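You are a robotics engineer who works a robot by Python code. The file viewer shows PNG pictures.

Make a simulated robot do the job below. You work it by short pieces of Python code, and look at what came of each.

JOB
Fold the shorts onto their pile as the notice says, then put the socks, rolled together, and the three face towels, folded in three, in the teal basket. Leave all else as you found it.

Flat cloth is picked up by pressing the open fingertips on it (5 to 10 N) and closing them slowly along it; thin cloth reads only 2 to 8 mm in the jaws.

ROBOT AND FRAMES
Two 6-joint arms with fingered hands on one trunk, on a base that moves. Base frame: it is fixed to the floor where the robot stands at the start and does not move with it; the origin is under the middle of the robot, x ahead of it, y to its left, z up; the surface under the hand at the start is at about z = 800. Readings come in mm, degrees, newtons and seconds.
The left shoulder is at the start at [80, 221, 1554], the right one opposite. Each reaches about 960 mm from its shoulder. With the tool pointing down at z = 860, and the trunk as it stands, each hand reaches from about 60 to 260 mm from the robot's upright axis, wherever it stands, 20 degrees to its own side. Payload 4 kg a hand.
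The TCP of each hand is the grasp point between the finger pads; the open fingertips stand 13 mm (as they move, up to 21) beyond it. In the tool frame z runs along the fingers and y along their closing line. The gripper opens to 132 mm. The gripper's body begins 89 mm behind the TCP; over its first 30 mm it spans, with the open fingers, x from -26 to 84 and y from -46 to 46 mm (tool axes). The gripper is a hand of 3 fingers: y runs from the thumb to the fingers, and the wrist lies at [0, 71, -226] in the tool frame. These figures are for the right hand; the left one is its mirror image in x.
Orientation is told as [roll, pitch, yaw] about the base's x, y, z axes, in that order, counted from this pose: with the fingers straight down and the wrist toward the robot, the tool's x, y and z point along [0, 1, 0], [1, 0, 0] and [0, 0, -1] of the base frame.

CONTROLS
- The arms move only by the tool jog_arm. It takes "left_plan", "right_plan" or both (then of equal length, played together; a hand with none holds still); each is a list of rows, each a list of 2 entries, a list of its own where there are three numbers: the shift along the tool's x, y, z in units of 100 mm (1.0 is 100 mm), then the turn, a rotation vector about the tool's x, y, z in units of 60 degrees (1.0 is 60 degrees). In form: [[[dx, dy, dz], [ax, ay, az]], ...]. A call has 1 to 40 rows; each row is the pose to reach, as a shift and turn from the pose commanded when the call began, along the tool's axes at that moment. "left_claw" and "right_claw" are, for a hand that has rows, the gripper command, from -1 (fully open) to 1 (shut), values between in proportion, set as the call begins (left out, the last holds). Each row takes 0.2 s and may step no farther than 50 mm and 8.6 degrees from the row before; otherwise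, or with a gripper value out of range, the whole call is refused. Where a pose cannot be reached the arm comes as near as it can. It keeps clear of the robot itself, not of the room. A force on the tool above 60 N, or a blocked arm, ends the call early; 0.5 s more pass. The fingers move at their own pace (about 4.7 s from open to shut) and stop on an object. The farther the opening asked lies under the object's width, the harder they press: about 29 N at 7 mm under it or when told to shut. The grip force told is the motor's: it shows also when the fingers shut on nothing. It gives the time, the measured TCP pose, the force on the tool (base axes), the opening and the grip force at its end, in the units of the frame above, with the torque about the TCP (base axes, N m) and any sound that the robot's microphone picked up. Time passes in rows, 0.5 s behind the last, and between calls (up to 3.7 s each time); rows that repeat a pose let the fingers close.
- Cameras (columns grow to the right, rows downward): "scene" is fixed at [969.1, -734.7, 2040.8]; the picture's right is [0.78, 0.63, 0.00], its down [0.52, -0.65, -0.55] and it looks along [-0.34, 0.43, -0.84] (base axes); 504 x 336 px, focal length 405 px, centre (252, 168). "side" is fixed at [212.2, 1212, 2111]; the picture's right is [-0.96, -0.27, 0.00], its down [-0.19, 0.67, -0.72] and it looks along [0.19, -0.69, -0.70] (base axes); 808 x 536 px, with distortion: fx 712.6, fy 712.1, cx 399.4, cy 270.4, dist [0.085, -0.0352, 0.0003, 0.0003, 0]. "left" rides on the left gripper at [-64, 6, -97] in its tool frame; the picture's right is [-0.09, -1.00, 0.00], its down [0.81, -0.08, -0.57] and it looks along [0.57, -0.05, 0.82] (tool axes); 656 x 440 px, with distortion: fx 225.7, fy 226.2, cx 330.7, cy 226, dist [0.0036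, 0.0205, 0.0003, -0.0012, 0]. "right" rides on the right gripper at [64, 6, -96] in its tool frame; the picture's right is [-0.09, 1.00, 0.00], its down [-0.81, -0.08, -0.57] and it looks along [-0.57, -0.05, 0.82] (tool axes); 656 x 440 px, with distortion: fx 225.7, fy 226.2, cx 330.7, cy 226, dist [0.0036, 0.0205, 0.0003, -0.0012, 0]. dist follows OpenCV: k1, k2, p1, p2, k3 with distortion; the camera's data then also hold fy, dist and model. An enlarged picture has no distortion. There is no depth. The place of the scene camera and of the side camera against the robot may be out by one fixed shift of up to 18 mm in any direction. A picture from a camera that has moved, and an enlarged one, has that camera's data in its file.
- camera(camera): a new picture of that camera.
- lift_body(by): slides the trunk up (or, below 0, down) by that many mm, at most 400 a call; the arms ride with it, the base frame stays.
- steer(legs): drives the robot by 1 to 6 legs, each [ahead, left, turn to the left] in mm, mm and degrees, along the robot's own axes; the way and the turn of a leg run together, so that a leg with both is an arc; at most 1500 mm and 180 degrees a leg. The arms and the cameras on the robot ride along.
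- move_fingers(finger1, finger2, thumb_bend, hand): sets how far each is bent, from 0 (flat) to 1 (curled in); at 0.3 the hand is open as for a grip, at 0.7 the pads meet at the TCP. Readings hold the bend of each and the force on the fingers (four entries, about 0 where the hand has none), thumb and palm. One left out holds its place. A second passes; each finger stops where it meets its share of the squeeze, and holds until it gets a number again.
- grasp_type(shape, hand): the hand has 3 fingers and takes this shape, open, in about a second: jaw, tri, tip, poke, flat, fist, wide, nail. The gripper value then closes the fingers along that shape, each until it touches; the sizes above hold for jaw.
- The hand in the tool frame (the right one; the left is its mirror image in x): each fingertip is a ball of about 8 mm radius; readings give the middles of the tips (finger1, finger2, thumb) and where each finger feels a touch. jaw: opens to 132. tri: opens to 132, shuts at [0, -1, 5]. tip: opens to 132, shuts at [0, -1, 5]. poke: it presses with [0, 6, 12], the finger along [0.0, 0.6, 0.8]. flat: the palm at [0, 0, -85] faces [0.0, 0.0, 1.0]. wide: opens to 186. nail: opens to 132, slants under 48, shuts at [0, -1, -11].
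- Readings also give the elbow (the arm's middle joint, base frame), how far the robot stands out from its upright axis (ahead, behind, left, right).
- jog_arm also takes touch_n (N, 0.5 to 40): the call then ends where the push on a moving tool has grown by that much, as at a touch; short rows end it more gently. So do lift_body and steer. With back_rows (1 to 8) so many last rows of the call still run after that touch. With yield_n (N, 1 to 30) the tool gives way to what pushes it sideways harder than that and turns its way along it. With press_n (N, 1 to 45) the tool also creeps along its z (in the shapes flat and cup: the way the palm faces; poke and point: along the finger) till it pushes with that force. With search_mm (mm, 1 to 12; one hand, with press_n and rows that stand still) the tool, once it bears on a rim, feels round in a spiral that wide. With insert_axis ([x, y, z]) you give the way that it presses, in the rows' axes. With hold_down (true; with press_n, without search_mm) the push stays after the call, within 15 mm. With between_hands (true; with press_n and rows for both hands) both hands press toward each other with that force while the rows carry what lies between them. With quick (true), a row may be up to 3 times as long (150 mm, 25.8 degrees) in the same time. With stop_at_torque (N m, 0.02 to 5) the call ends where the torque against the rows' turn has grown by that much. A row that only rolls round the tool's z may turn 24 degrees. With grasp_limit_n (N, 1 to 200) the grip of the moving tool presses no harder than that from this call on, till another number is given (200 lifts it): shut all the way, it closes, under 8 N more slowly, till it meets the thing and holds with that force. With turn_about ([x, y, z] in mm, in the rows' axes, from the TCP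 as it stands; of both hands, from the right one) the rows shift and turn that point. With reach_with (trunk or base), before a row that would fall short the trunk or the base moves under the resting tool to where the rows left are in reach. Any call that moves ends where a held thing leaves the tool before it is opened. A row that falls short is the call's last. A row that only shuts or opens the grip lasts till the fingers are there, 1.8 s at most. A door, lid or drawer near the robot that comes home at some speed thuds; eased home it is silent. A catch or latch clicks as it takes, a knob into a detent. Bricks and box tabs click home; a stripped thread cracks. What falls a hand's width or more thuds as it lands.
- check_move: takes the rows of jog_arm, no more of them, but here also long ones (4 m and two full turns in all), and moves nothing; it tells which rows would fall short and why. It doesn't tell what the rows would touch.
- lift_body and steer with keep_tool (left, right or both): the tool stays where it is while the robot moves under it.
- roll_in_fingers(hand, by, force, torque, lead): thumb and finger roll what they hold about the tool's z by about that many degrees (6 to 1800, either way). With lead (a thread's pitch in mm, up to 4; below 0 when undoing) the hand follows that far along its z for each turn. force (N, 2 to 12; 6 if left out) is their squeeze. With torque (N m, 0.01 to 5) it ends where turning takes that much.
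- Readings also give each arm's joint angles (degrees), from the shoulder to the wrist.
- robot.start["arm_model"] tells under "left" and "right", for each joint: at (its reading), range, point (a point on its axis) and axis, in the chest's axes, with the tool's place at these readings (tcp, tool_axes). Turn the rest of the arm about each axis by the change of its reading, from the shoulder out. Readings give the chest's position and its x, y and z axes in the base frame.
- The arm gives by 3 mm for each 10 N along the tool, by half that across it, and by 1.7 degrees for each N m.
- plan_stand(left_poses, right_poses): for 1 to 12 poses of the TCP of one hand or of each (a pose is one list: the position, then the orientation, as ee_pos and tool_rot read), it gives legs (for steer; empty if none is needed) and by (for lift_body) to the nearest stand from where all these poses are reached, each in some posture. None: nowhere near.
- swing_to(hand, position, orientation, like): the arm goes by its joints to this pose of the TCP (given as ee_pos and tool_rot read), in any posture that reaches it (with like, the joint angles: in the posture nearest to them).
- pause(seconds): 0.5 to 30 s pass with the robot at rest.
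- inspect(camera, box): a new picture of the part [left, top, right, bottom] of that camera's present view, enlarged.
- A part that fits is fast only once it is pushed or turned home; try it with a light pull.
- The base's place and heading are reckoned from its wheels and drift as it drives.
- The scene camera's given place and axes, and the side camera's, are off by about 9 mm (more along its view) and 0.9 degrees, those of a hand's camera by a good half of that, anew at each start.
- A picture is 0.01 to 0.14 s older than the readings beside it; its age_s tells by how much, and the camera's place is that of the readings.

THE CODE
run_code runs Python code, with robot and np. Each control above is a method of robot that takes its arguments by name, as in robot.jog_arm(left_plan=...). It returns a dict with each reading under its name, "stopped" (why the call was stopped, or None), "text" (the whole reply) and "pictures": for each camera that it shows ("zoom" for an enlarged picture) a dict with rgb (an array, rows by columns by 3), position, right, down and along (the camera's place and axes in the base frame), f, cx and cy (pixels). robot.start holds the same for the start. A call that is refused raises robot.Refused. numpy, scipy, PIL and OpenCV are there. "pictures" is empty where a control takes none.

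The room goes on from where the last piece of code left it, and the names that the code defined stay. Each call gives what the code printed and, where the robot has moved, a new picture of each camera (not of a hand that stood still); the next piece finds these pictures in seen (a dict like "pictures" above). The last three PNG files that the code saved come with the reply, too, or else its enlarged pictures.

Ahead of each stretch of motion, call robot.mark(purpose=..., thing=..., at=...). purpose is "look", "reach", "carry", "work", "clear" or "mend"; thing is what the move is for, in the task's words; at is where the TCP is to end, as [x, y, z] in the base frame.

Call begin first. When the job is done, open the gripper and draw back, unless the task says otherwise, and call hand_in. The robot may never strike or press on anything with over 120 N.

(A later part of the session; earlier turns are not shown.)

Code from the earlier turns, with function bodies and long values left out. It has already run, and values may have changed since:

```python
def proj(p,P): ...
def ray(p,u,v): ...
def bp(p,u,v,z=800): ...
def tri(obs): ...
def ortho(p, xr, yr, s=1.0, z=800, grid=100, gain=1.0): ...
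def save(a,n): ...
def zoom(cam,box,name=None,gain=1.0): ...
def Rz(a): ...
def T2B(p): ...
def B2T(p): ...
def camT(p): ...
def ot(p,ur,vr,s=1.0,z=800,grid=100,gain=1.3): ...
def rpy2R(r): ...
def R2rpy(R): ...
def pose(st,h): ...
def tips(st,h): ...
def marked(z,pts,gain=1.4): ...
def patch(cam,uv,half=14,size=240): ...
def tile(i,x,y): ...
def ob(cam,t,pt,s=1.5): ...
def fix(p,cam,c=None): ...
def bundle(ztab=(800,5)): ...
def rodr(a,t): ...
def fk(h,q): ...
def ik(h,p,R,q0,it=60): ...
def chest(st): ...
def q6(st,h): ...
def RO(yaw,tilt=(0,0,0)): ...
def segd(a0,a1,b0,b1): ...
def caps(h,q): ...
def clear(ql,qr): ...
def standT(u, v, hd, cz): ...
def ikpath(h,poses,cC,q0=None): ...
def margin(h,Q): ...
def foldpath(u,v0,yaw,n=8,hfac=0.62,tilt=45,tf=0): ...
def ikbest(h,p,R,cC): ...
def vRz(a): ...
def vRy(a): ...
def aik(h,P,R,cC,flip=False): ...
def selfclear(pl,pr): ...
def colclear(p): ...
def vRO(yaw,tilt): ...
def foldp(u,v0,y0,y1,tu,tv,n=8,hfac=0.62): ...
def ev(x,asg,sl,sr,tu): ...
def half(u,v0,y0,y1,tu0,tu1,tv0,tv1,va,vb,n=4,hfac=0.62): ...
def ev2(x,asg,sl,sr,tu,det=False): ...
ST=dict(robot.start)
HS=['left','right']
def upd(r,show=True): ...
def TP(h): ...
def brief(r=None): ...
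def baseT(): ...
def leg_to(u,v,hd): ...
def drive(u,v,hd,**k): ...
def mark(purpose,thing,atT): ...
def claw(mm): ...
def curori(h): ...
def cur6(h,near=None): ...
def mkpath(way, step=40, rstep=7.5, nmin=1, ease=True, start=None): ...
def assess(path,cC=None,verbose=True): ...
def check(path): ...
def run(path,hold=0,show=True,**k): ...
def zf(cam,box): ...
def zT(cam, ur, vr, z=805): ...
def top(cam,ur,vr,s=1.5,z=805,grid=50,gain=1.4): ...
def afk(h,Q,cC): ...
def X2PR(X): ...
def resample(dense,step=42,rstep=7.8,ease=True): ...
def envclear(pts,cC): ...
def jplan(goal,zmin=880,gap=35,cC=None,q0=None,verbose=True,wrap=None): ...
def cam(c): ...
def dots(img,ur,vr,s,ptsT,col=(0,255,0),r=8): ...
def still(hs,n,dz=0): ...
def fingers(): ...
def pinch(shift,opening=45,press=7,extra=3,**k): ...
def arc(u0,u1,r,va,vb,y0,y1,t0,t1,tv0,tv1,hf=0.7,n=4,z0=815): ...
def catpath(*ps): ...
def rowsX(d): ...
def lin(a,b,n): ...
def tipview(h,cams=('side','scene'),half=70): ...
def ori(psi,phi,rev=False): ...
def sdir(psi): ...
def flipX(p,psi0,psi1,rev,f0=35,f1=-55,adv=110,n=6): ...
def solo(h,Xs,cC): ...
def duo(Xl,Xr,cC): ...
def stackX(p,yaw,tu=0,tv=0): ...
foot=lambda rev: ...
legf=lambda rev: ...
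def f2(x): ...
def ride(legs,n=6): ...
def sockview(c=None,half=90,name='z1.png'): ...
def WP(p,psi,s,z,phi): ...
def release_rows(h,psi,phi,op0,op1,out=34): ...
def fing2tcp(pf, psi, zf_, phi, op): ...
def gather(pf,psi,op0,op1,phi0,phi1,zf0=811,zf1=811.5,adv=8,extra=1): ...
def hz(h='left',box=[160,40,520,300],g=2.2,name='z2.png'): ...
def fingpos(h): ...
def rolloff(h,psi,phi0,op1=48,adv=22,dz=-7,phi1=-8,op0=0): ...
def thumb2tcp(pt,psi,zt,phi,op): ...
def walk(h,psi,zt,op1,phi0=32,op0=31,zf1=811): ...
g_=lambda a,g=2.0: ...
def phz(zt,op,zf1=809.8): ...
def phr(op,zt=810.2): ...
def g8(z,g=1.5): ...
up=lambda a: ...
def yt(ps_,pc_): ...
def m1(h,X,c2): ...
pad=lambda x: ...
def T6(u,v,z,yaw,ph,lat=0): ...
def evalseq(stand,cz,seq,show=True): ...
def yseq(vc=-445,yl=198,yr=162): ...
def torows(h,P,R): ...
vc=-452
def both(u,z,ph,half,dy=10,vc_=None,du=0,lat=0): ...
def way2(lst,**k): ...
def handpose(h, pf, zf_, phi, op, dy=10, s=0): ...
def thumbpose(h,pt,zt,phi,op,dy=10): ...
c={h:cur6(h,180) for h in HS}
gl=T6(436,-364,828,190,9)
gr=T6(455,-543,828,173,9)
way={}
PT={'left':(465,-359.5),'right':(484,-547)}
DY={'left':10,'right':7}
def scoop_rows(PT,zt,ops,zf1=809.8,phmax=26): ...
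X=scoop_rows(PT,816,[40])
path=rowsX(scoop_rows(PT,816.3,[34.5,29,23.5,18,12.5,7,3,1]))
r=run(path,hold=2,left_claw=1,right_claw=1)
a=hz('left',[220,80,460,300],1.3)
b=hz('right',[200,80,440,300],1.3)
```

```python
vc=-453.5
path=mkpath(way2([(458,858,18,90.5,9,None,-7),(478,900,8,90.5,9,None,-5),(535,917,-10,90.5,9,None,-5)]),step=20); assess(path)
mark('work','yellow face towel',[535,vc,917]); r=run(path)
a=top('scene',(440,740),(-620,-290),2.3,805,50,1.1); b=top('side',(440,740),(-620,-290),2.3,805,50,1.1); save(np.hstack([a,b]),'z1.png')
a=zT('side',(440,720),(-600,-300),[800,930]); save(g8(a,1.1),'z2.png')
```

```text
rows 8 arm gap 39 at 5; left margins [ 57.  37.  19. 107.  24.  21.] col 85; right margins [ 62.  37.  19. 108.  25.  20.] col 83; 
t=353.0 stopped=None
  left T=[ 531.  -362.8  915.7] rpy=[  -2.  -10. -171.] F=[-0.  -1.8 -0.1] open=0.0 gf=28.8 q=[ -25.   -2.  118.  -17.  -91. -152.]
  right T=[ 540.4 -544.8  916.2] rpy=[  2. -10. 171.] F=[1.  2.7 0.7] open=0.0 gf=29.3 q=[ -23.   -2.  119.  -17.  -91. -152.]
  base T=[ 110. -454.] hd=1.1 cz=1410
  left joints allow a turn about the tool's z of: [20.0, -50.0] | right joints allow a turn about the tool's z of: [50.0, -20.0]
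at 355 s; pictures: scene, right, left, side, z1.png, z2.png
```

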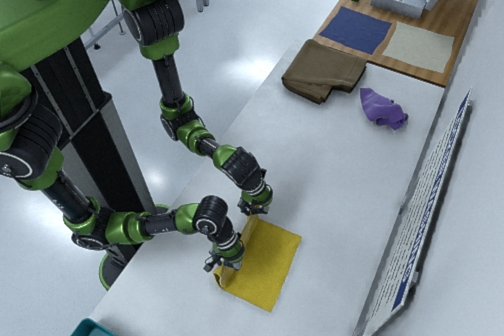

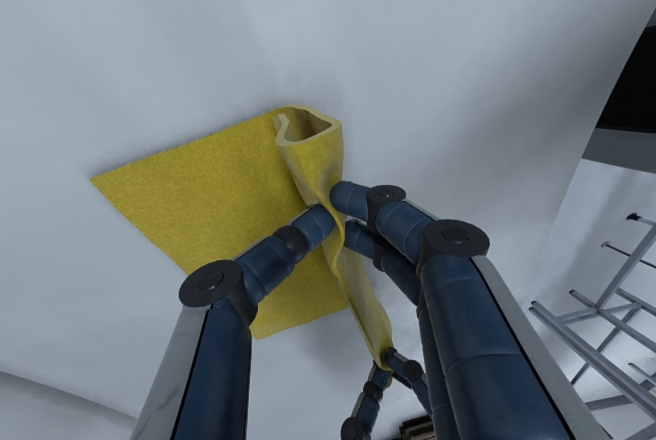

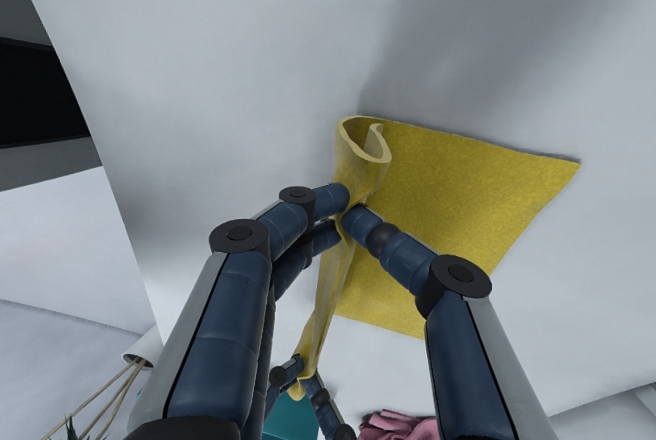

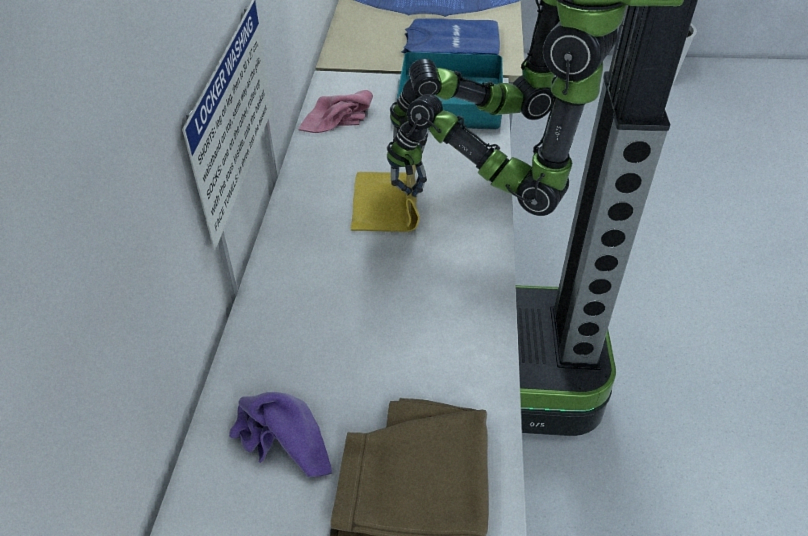

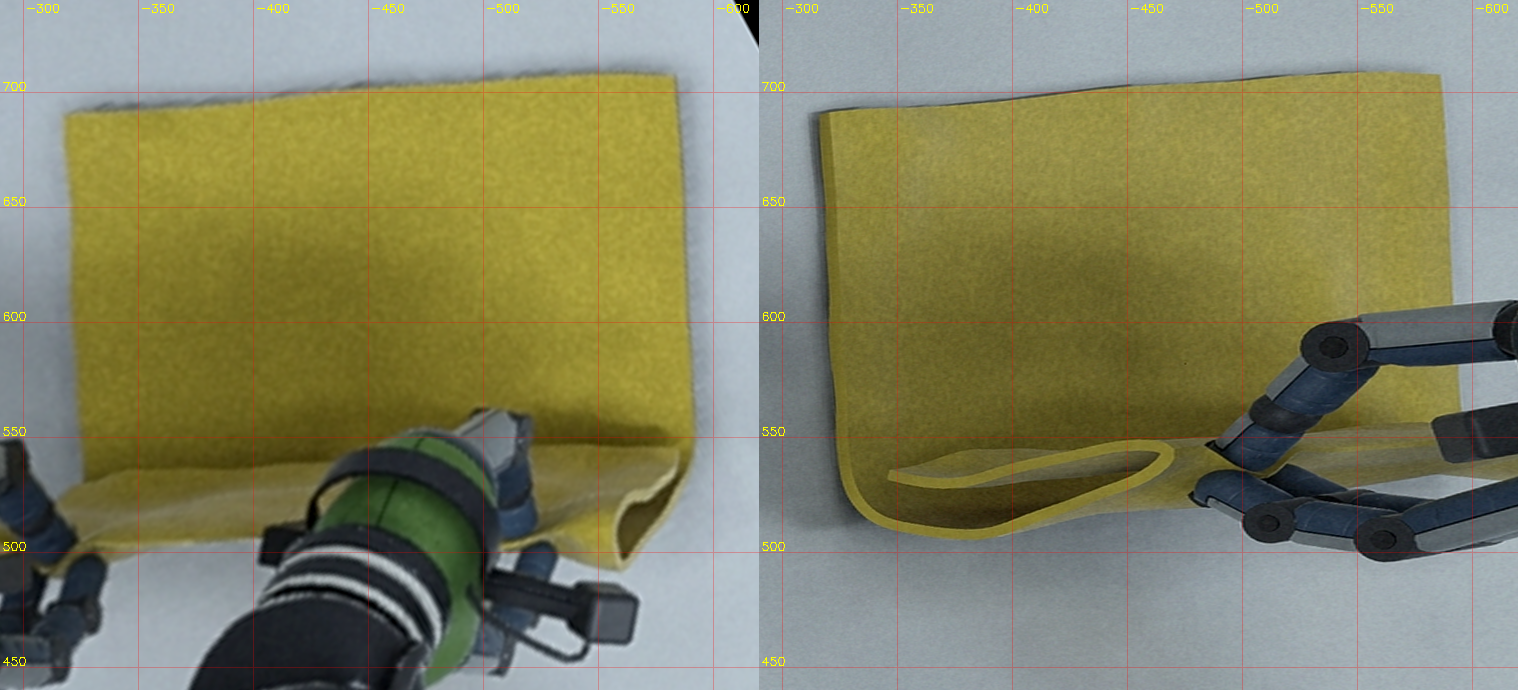

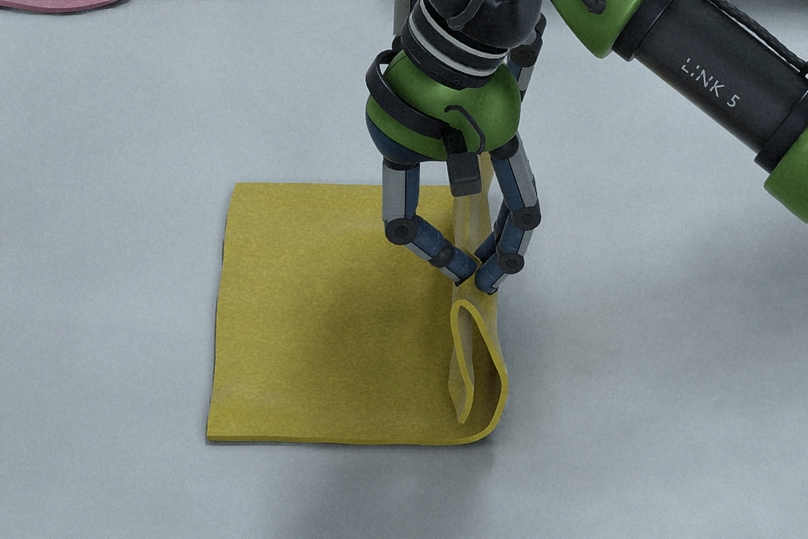

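```python
vc=-451.5
path=mkpath(way2([(585,916,-18,90.5,9,None,-6),(628,900,-26,90.5,9,None,-6.5),(660,872,-32,90.5,9,-450.5,-6.5),(678,835,-35,90.5,9,-450,-6.5)]),step=17); assess(path); r=check(path)
if 'every row' in r['text']:
    mark('work','yellow face towel',[678,vc,835]); r=run(path); fingers()
    a=top('scene',(500,760),(-620,-290),2.3,812,50,1.1); b=top('side',(500,760),(-620,-290),2.3,812,50,1.1); save(np.hstack([a,b]),'z1.png')
    a=hz('left',[180,60,500,320],1.3); b=hz('right',[160,60,480,320],1.3); save(np.hstack([g8(a,1.3),g8(b,1.3)]),'z2.png')
```

```text
rows 11 arm gap 39 at 0; left margins [ 83.  67.  22. 148.  19.  14.] col 111; right margins [ 86.  67.  19. 148.  20.  14.] col 113; 
every row is in reach
left fingertips at the last pose, as now bent (base frame): [[715.0, -225.0, 835.0], [720.0, -248.0, 832.0], [727.0, -233.0, 827.0]]
right fingertips at the last pose, as now bent (base frame): [[760.0, -424.0, 836.0], [758.0, -400.0, 836.0], [774.0, -412.0, 829.0]]
t=358.0 stopped=None
  left T=[ 673.  -358.7  836.2] rpy=[  -6.  -34. -169.] F=[ 0.6 -2.8  1.9] open=0.0 gf=29.4 q=[ -15.   32.   56.   -7.  -85. -158.]
  right T=[ 685.7 -540.2  835.8] rpy=[  6. -34. 169.] F=[-0.1  4.7  1.9] open=0.5 gf=29.2 q=[ -14.   34.   54.   -7.  -84. -158.]
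  base T=[ 110. -454.] hd=1.1 cz=1410
  left joints allow a turn about the tool's z of: [10.0, -50.0] | right joints allow a turn about the tool's z of: [50.0, -10.0]
left tips [[665.0, -348.0, 835.0], [667.0, -371.0, 833.0], [677.0, -358.0, 828.0]] ff [0.0, 0.0, 0.0, 0.1, 0.0, 0.0]
right tips [[675.0, -551.0, 836.0], [676.0, -527.0, 835.0], [690.0, -542.0, 829.0]] ff [0.0, 0.1, 0.1, 0.1, 0.0, 0.0]
at 358 s; pictures: scene, right, left, side, z1.png, z2.png
```

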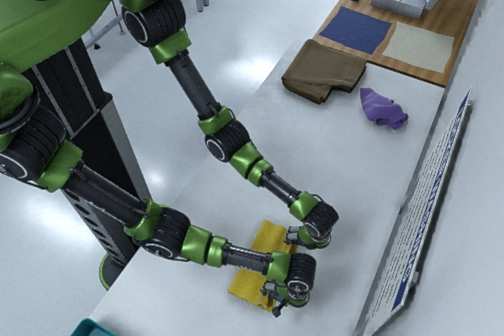

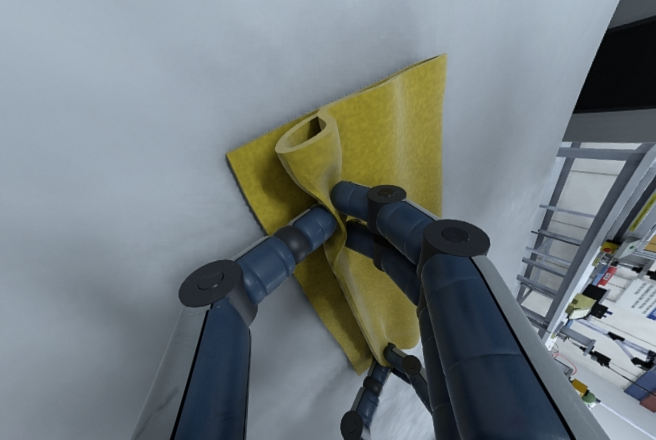

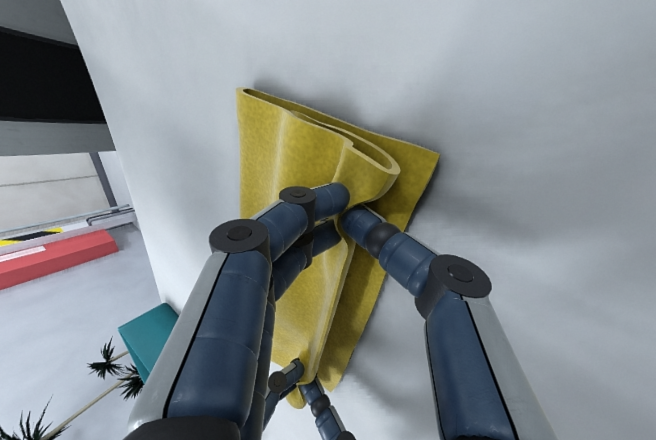

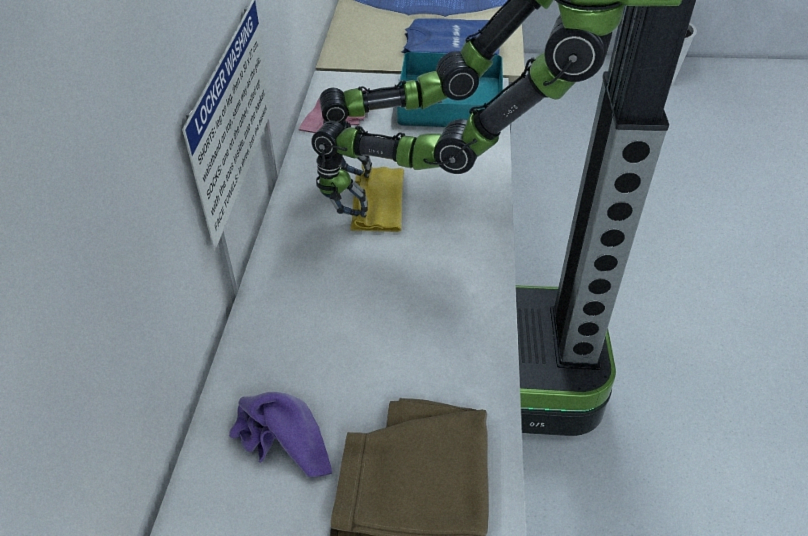

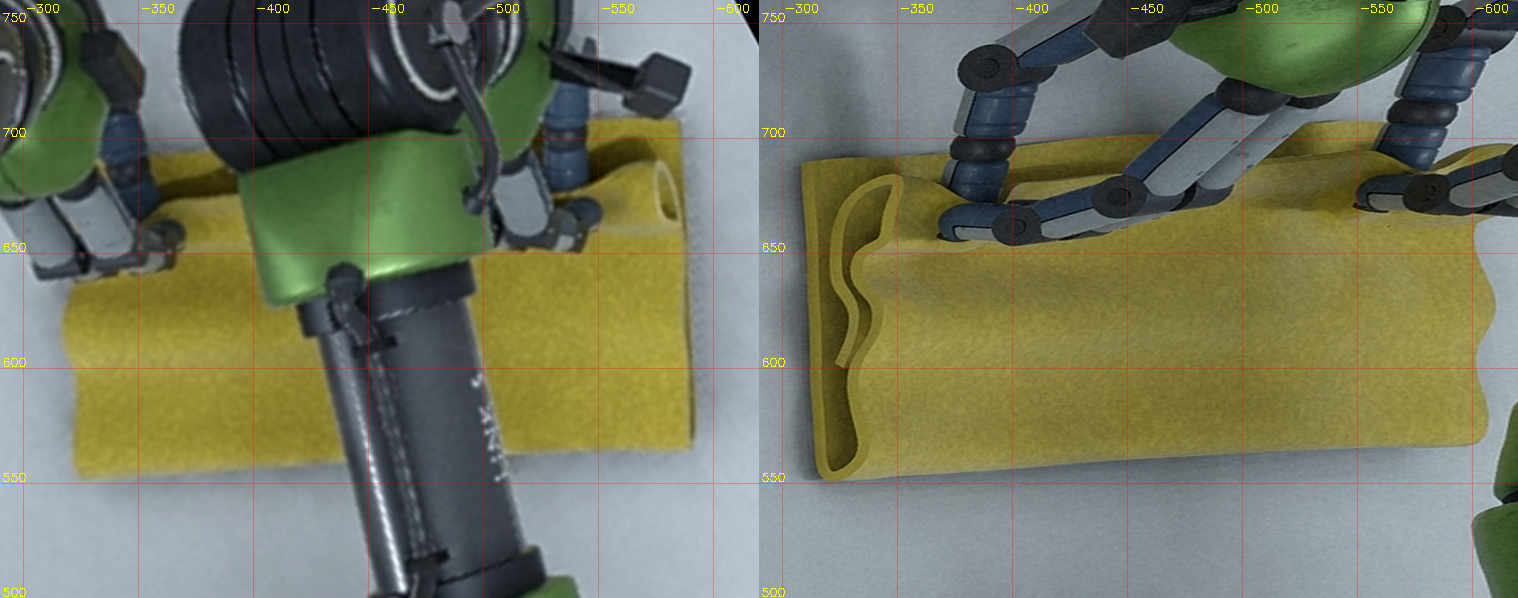

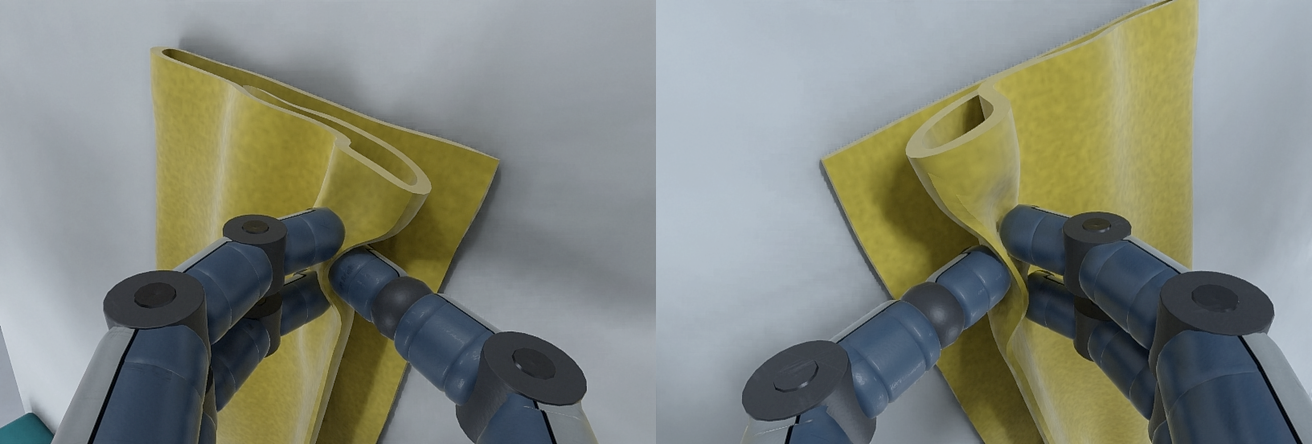

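```python
path=mkpath(way2([(688,833,-35,90,9,-450,-6.5)]),step=6); mark('work','yellow face towel',[688,-450,833]); r=run(path,show=False)
F0={h:fingpos(h) for h in HS}; print(F0)
seq=[(0,1,-32,5.5),(-1,2,-27,11),(-2,3,-23,16.5),(-4,4,-20,22),(-7,4,-17,27.5),(-10,4,-15,33),(-13,3,-13,38.5),(-16,2,-11,44),(-18,0,-10,48)]
path=rowsX({h:np.array([handpose(h,F0[h],F0[h][2]+dz,ph,op,9,s) for s,dz,ph,op in seq]) for h in HS}); assess(path)
r=run(path,hold=1,left_claw=claw(48),right_claw=claw(48)); fingers()
a=top('scene',(500,760),(-620,-290),2.3,812,50,1.1); b=top('side',(500,760),(-620,-290),2.3,812,50,1.1); save(np.hstack([a,b]),'z1.png')
a=hz('left',[180,60,500,320],1.3); b=hz('right',[160,60,480,320],1.3); save(np.hstack([g8(a,1.3),g8(b,1.3)]),'z2.png')
```

```text
{'left': array([ 674.1, -360.4,  830. ]), 'right': array([ 683.6, -538.4,  832.9])}
rows 9 arm gap 40 at 0; left margins [ 90.  84.  22. 149.  35.  14.] col 162; right margins [ 92.  84.  21. 149.  35.  14.] col 165; 
t=361.9 stopped=None
  left T=[ 688.  -355.8  829.3] rpy=[  -2.  -10. -171.] F=[-0.1 -0.4  0.6] open=48.4 gf=0.0 q=[ -17.   17.   80.  -15.  -70. -154.]
  right T=[ 698.  -543.8  832.3] rpy=[  2. -10. 171.] F=[-0.7  0.1  1.1] open=49.1 gf=0.2 q=[ -16.   18.   79.  -15.  -70. -154.]
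  base T=[ 110. -454.] hd=1.1 cz=1410
  left joints allow a turn about the tool's z of: [10.0, -110.0] | right joints allow a turn about the tool's z of: [110.0, -10.0]
left tips [[654.0, -349.0, 830.0], [658.0, -373.0, 830.0], [720.0, -351.0, 820.0]] ff [0.0, 0.0, 0.1, 0.1, 0.0, 0.0]
right tips [[664.0, -551.0, 833.0], [667.0, -527.0, 833.0], [731.0, -549.0, 823.0]] ff [0.1, 0.0, 0.1, 0.1, 0.0, 0.0]
at 362 s; pictures: scene, right, left, side, z1.png, z2.png
```

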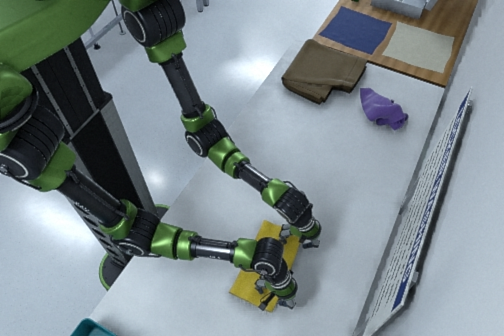

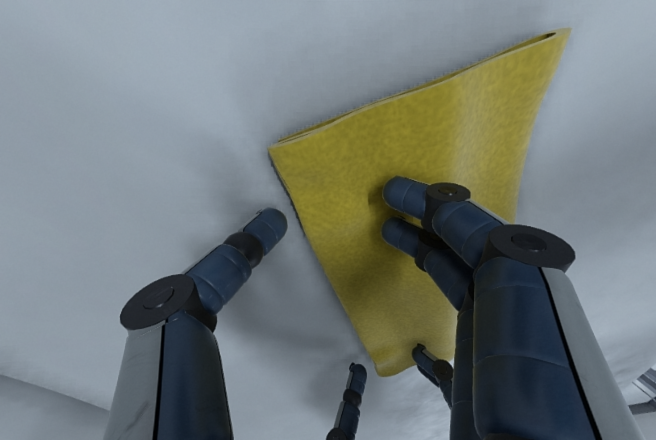

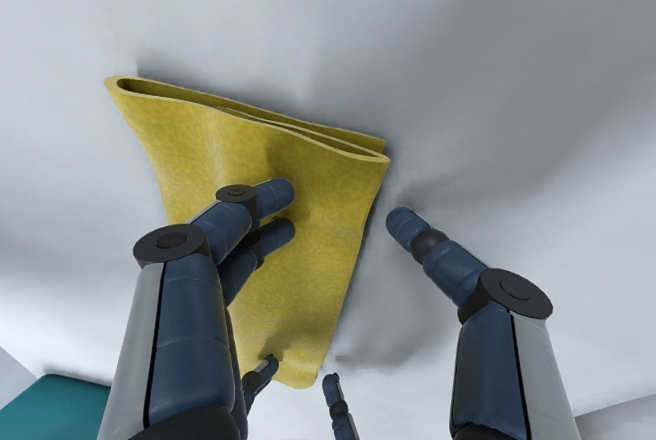

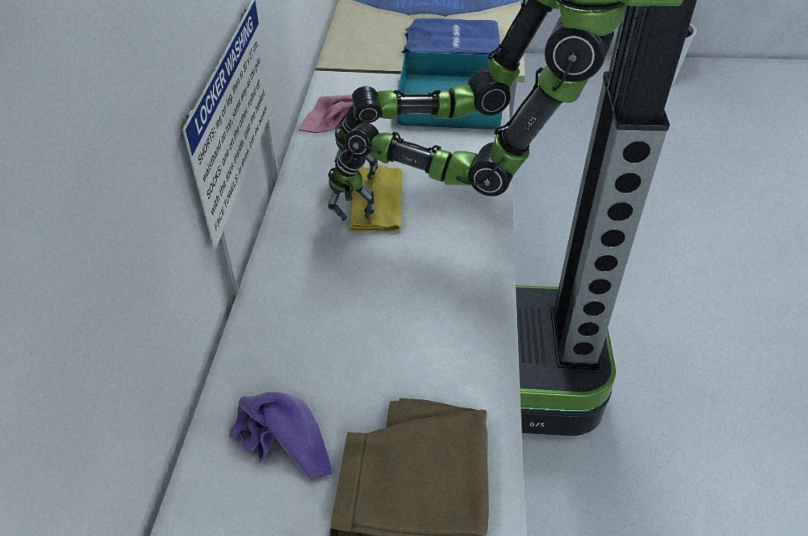

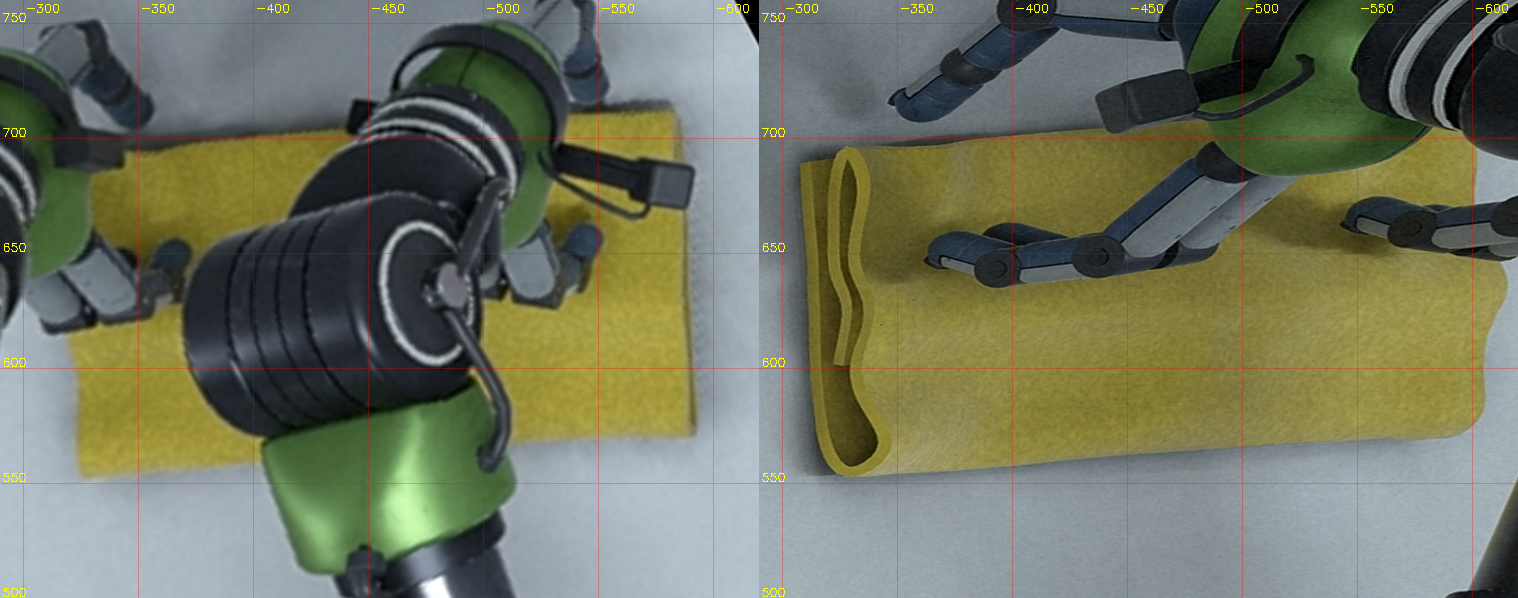

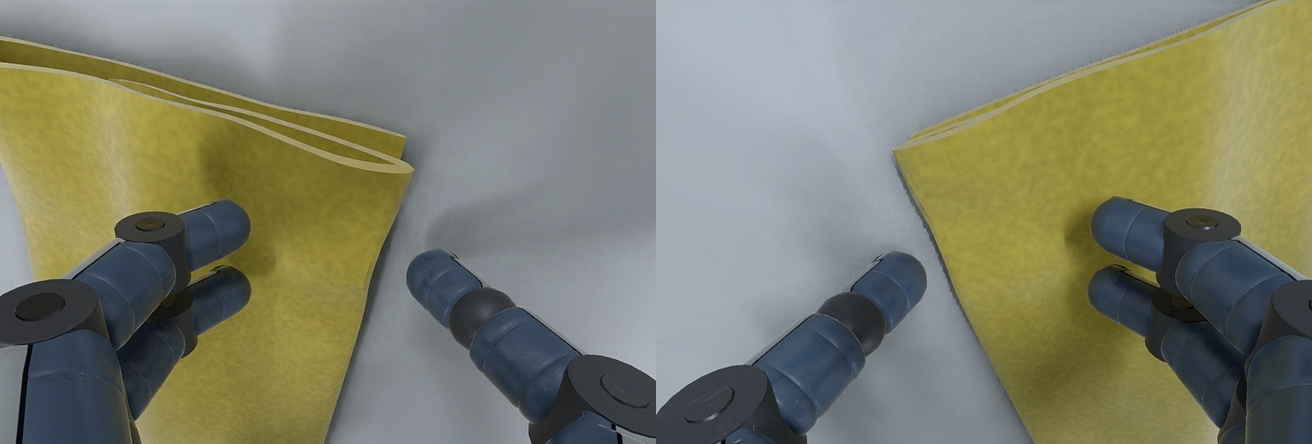

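```python
g={'left':T6(671.5,-357,823.2,189,-3),'right':T6(684.5,-543,823.2,171,-3)}
way={h:[np.array(g[h])+[3,0,9,0,0,2],g[h]] for h in HS}
path=mkpath(way,step=7); mark('mend','yellow face towel',[678,-450,823]); r=run(path,show=False,left_claw=claw(57),right_claw=claw(57)); fingers()
def sideL(ur,vr,name='z1.png'):
    z=zT('side',ur,vr,[800,840]); save(g8(z,1.0),name); return z
def hands(name='z2.png',bl=[180,60,500,320],br=[160,60,480,320],g=1.3):
    a=zf('left',bl); b=zf('right',br); save(np.hstack([g8(a,g),g8(b,g)]),name); return a,b
r=upd(robot.jog_arm(**still(HS,6),left_claw=claw(22),right_claw=claw(22))); fingers()
sideL((550,720),(-380,-310)); hands();
```

```text
left tips [[633.0, -351.0, 821.0], [637.0, -374.0, 821.0], [707.0, -351.0, 817.0]] ff [0.0, 0.1, 0.0, 0.1, 0.0, 0.0]
right tips [[646.0, -549.0, 821.0], [651.0, -526.0, 822.0], [720.0, -548.0, 819.0]] ff [0.0, 0.0, 0.0, 0.1, 0.0, 0.1]
t=365.6 stopped=None
  left T=[ 671.1 -357.   823.9] rpy=[  -0.   -3. -171.] F=[ 0.3 -0.2  2.3] open=16.4 gf=0.3 q=[ -19.   10.   87.  -18.  -65. -150.]
  right T=[ 683.8 -543.1  824.4] rpy=[  0.  -3. 171.] F=[0.6 0.7 2.2] open=13.0 gf=1.5 q=[ -17.   11.   86.  -18.  -64. -150.]
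  base T=[ 110. -454.] hd=1.1 cz=1410
  left joints allow a turn about the tool's z of: [10.0, -100.0] | right joints allow a turn about the tool's z of: [100.0, -10.0]
left tips [[654.0, -348.0, 820.0], [657.0, -371.0, 820.0], [686.0, -355.0, 819.0]] ff [0.1, 0.0, 0.1, 0.0, 0.0, 0.0]
right tips [[669.0, -553.0, 820.0], [672.0, -529.0, 821.0], [697.0, -545.0, 820.0]] ff [0.0, 0.1, 0.0, 0.1, 0.1, 0.1]
at 366 s; pictures: scene, right, left, side, z1.png, z2.png
```

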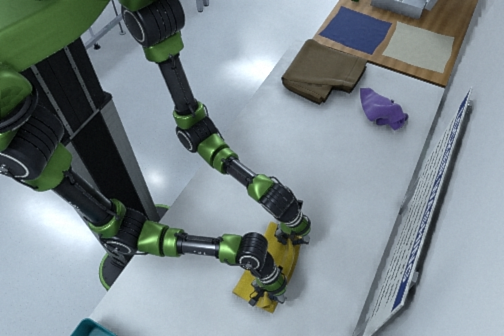

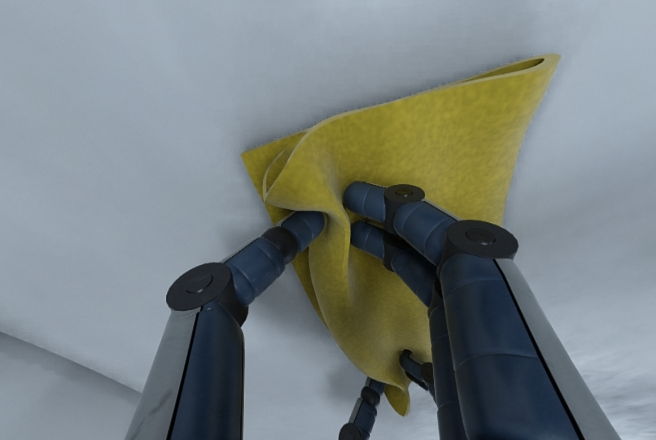

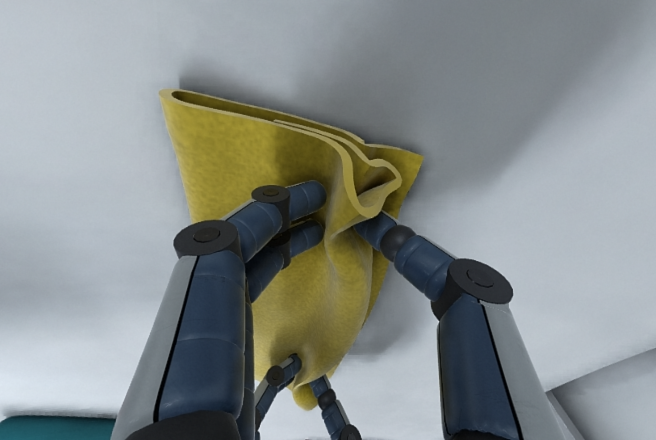

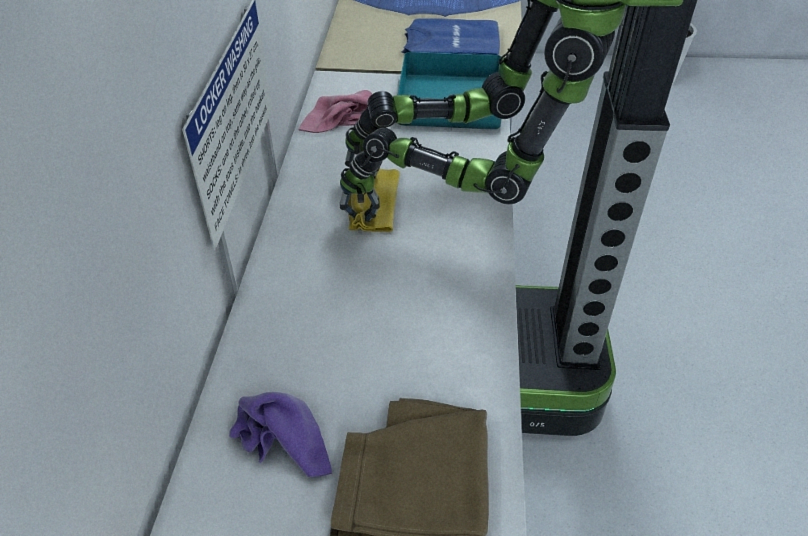

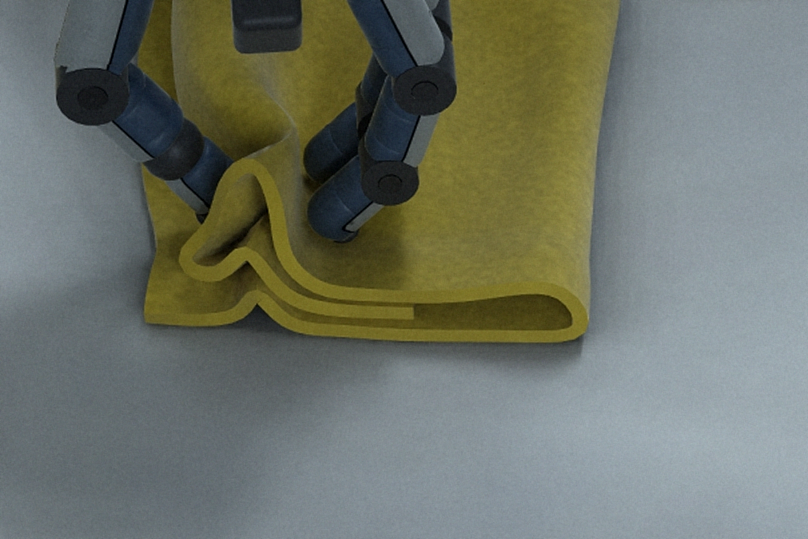

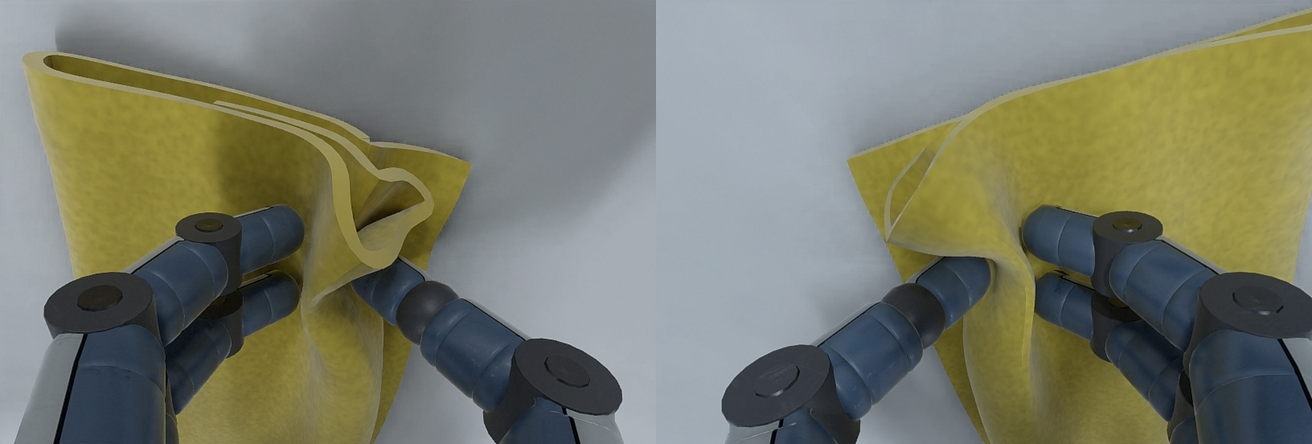

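```python
hands('z2.png',[290,120,450,260],[220,110,380,250]); z=zT('scene',(620,730),(-600,-500),[800,850]); save(g8(z,1.0),'z1.png')
z=zT('side',(620,730),(-610,-520),[800,860]); save(g8(z,1.0),'z3.png')
```

```text
at 366 s; pictures: z2.png, z1.png, z3.png
```

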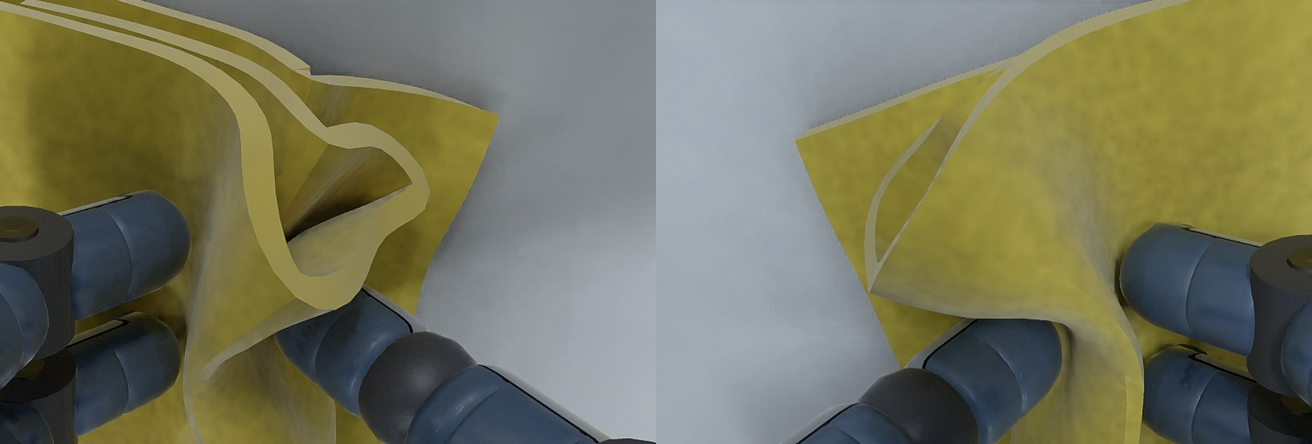

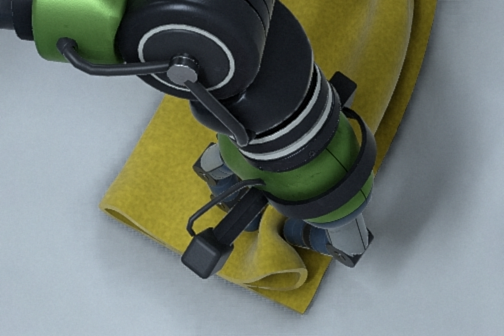

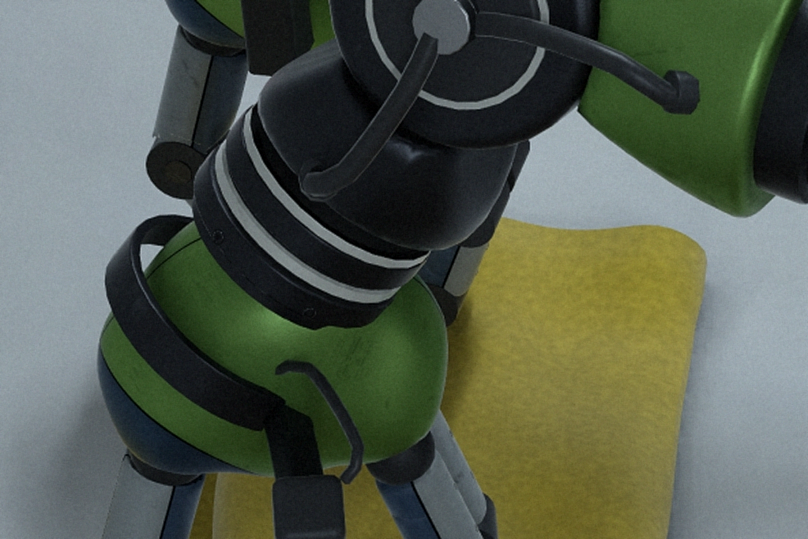

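```python
r=upd(robot.jog_arm(**still(HS,6,-8),left_claw=1,right_claw=1)); hands('z3.png',[290,120,450,260],[220,110,380,250])
path=mkpath(way2([(655,870,-10,92,9,-450,-6.5),(615,915,-10,92,9,-450.5,-6.5),(585,932,-12,92,9,-451,-6.5)]),step=18); assess(path)
mark('mend','yellow face towel',[585,-451,932]); r=run(path)
a=top('scene',(440,740),(-620,-290),2.3,805,50,1.1); b=top('side',(440,740),(-620,-290),2.3,805,50,1.1); save(np.hstack([a,b]),'z1.png')
a=zT('side',(480,720),(-600,-300),[800,930]); save(g8(a,1.1),'z2.png')
```

```text
t=366.9 stopped=None
  left T=[ 671.5 -356.9  830.9] rpy=[  -0.   -3. -171.] F=[ 0.2 -1.4 -0.8] open=14.3 gf=28.9 q=[ -19.   10.   88.  -18.  -66. -151.]
  right T=[ 683.9 -542.5  831.7] rpy=[  0.  -3. 171.] F=[-0.2  1.9  0.2] open=10.4 gf=29.6 q=[ -17.   11.   87.  -18.  -66. -151.]
  base T=[ 110. -454.] hd=1.1 cz=1410
  left joints allow a turn about the tool's z of: [10.0, -90.0] | right joints allow a turn about the tool's z of: [100.0, -10.0]
rows 8 arm gap 42 at 3; left margins [ 86.  72.  36. 148.  22.  17.] col 126; right margins [ 88.  73.  37. 148.  22.  17.] col 130; 
t=369.0 stopped=None
  left T=[ 577.8 -359.1  932.2] rpy=[  -2.  -11. -171.] F=[ 0.1 -0.3  0.2] open=14.0 gf=29.3 q=[ -22.    6.  113.  -15.  -93. -155.]
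  right T=[ 591.2 -543.5  932.4] rpy=[  2. -12. 171.] F=[0.3 1.4 0.5] open=10.7 gf=29.5 q=[ -20.    7.  111.  -15.  -93. -156.]
  base T=[ 110. -454.] hd=1.1 cz=1410
  left joints allow a turn about the tool's z of: [10.0, -50.0] | right joints allow a turn about the tool's z of: [50.0, -10.0]
at 370 s; pictures: scene, right, left, side, z3.png, z1.png, z2.png
```

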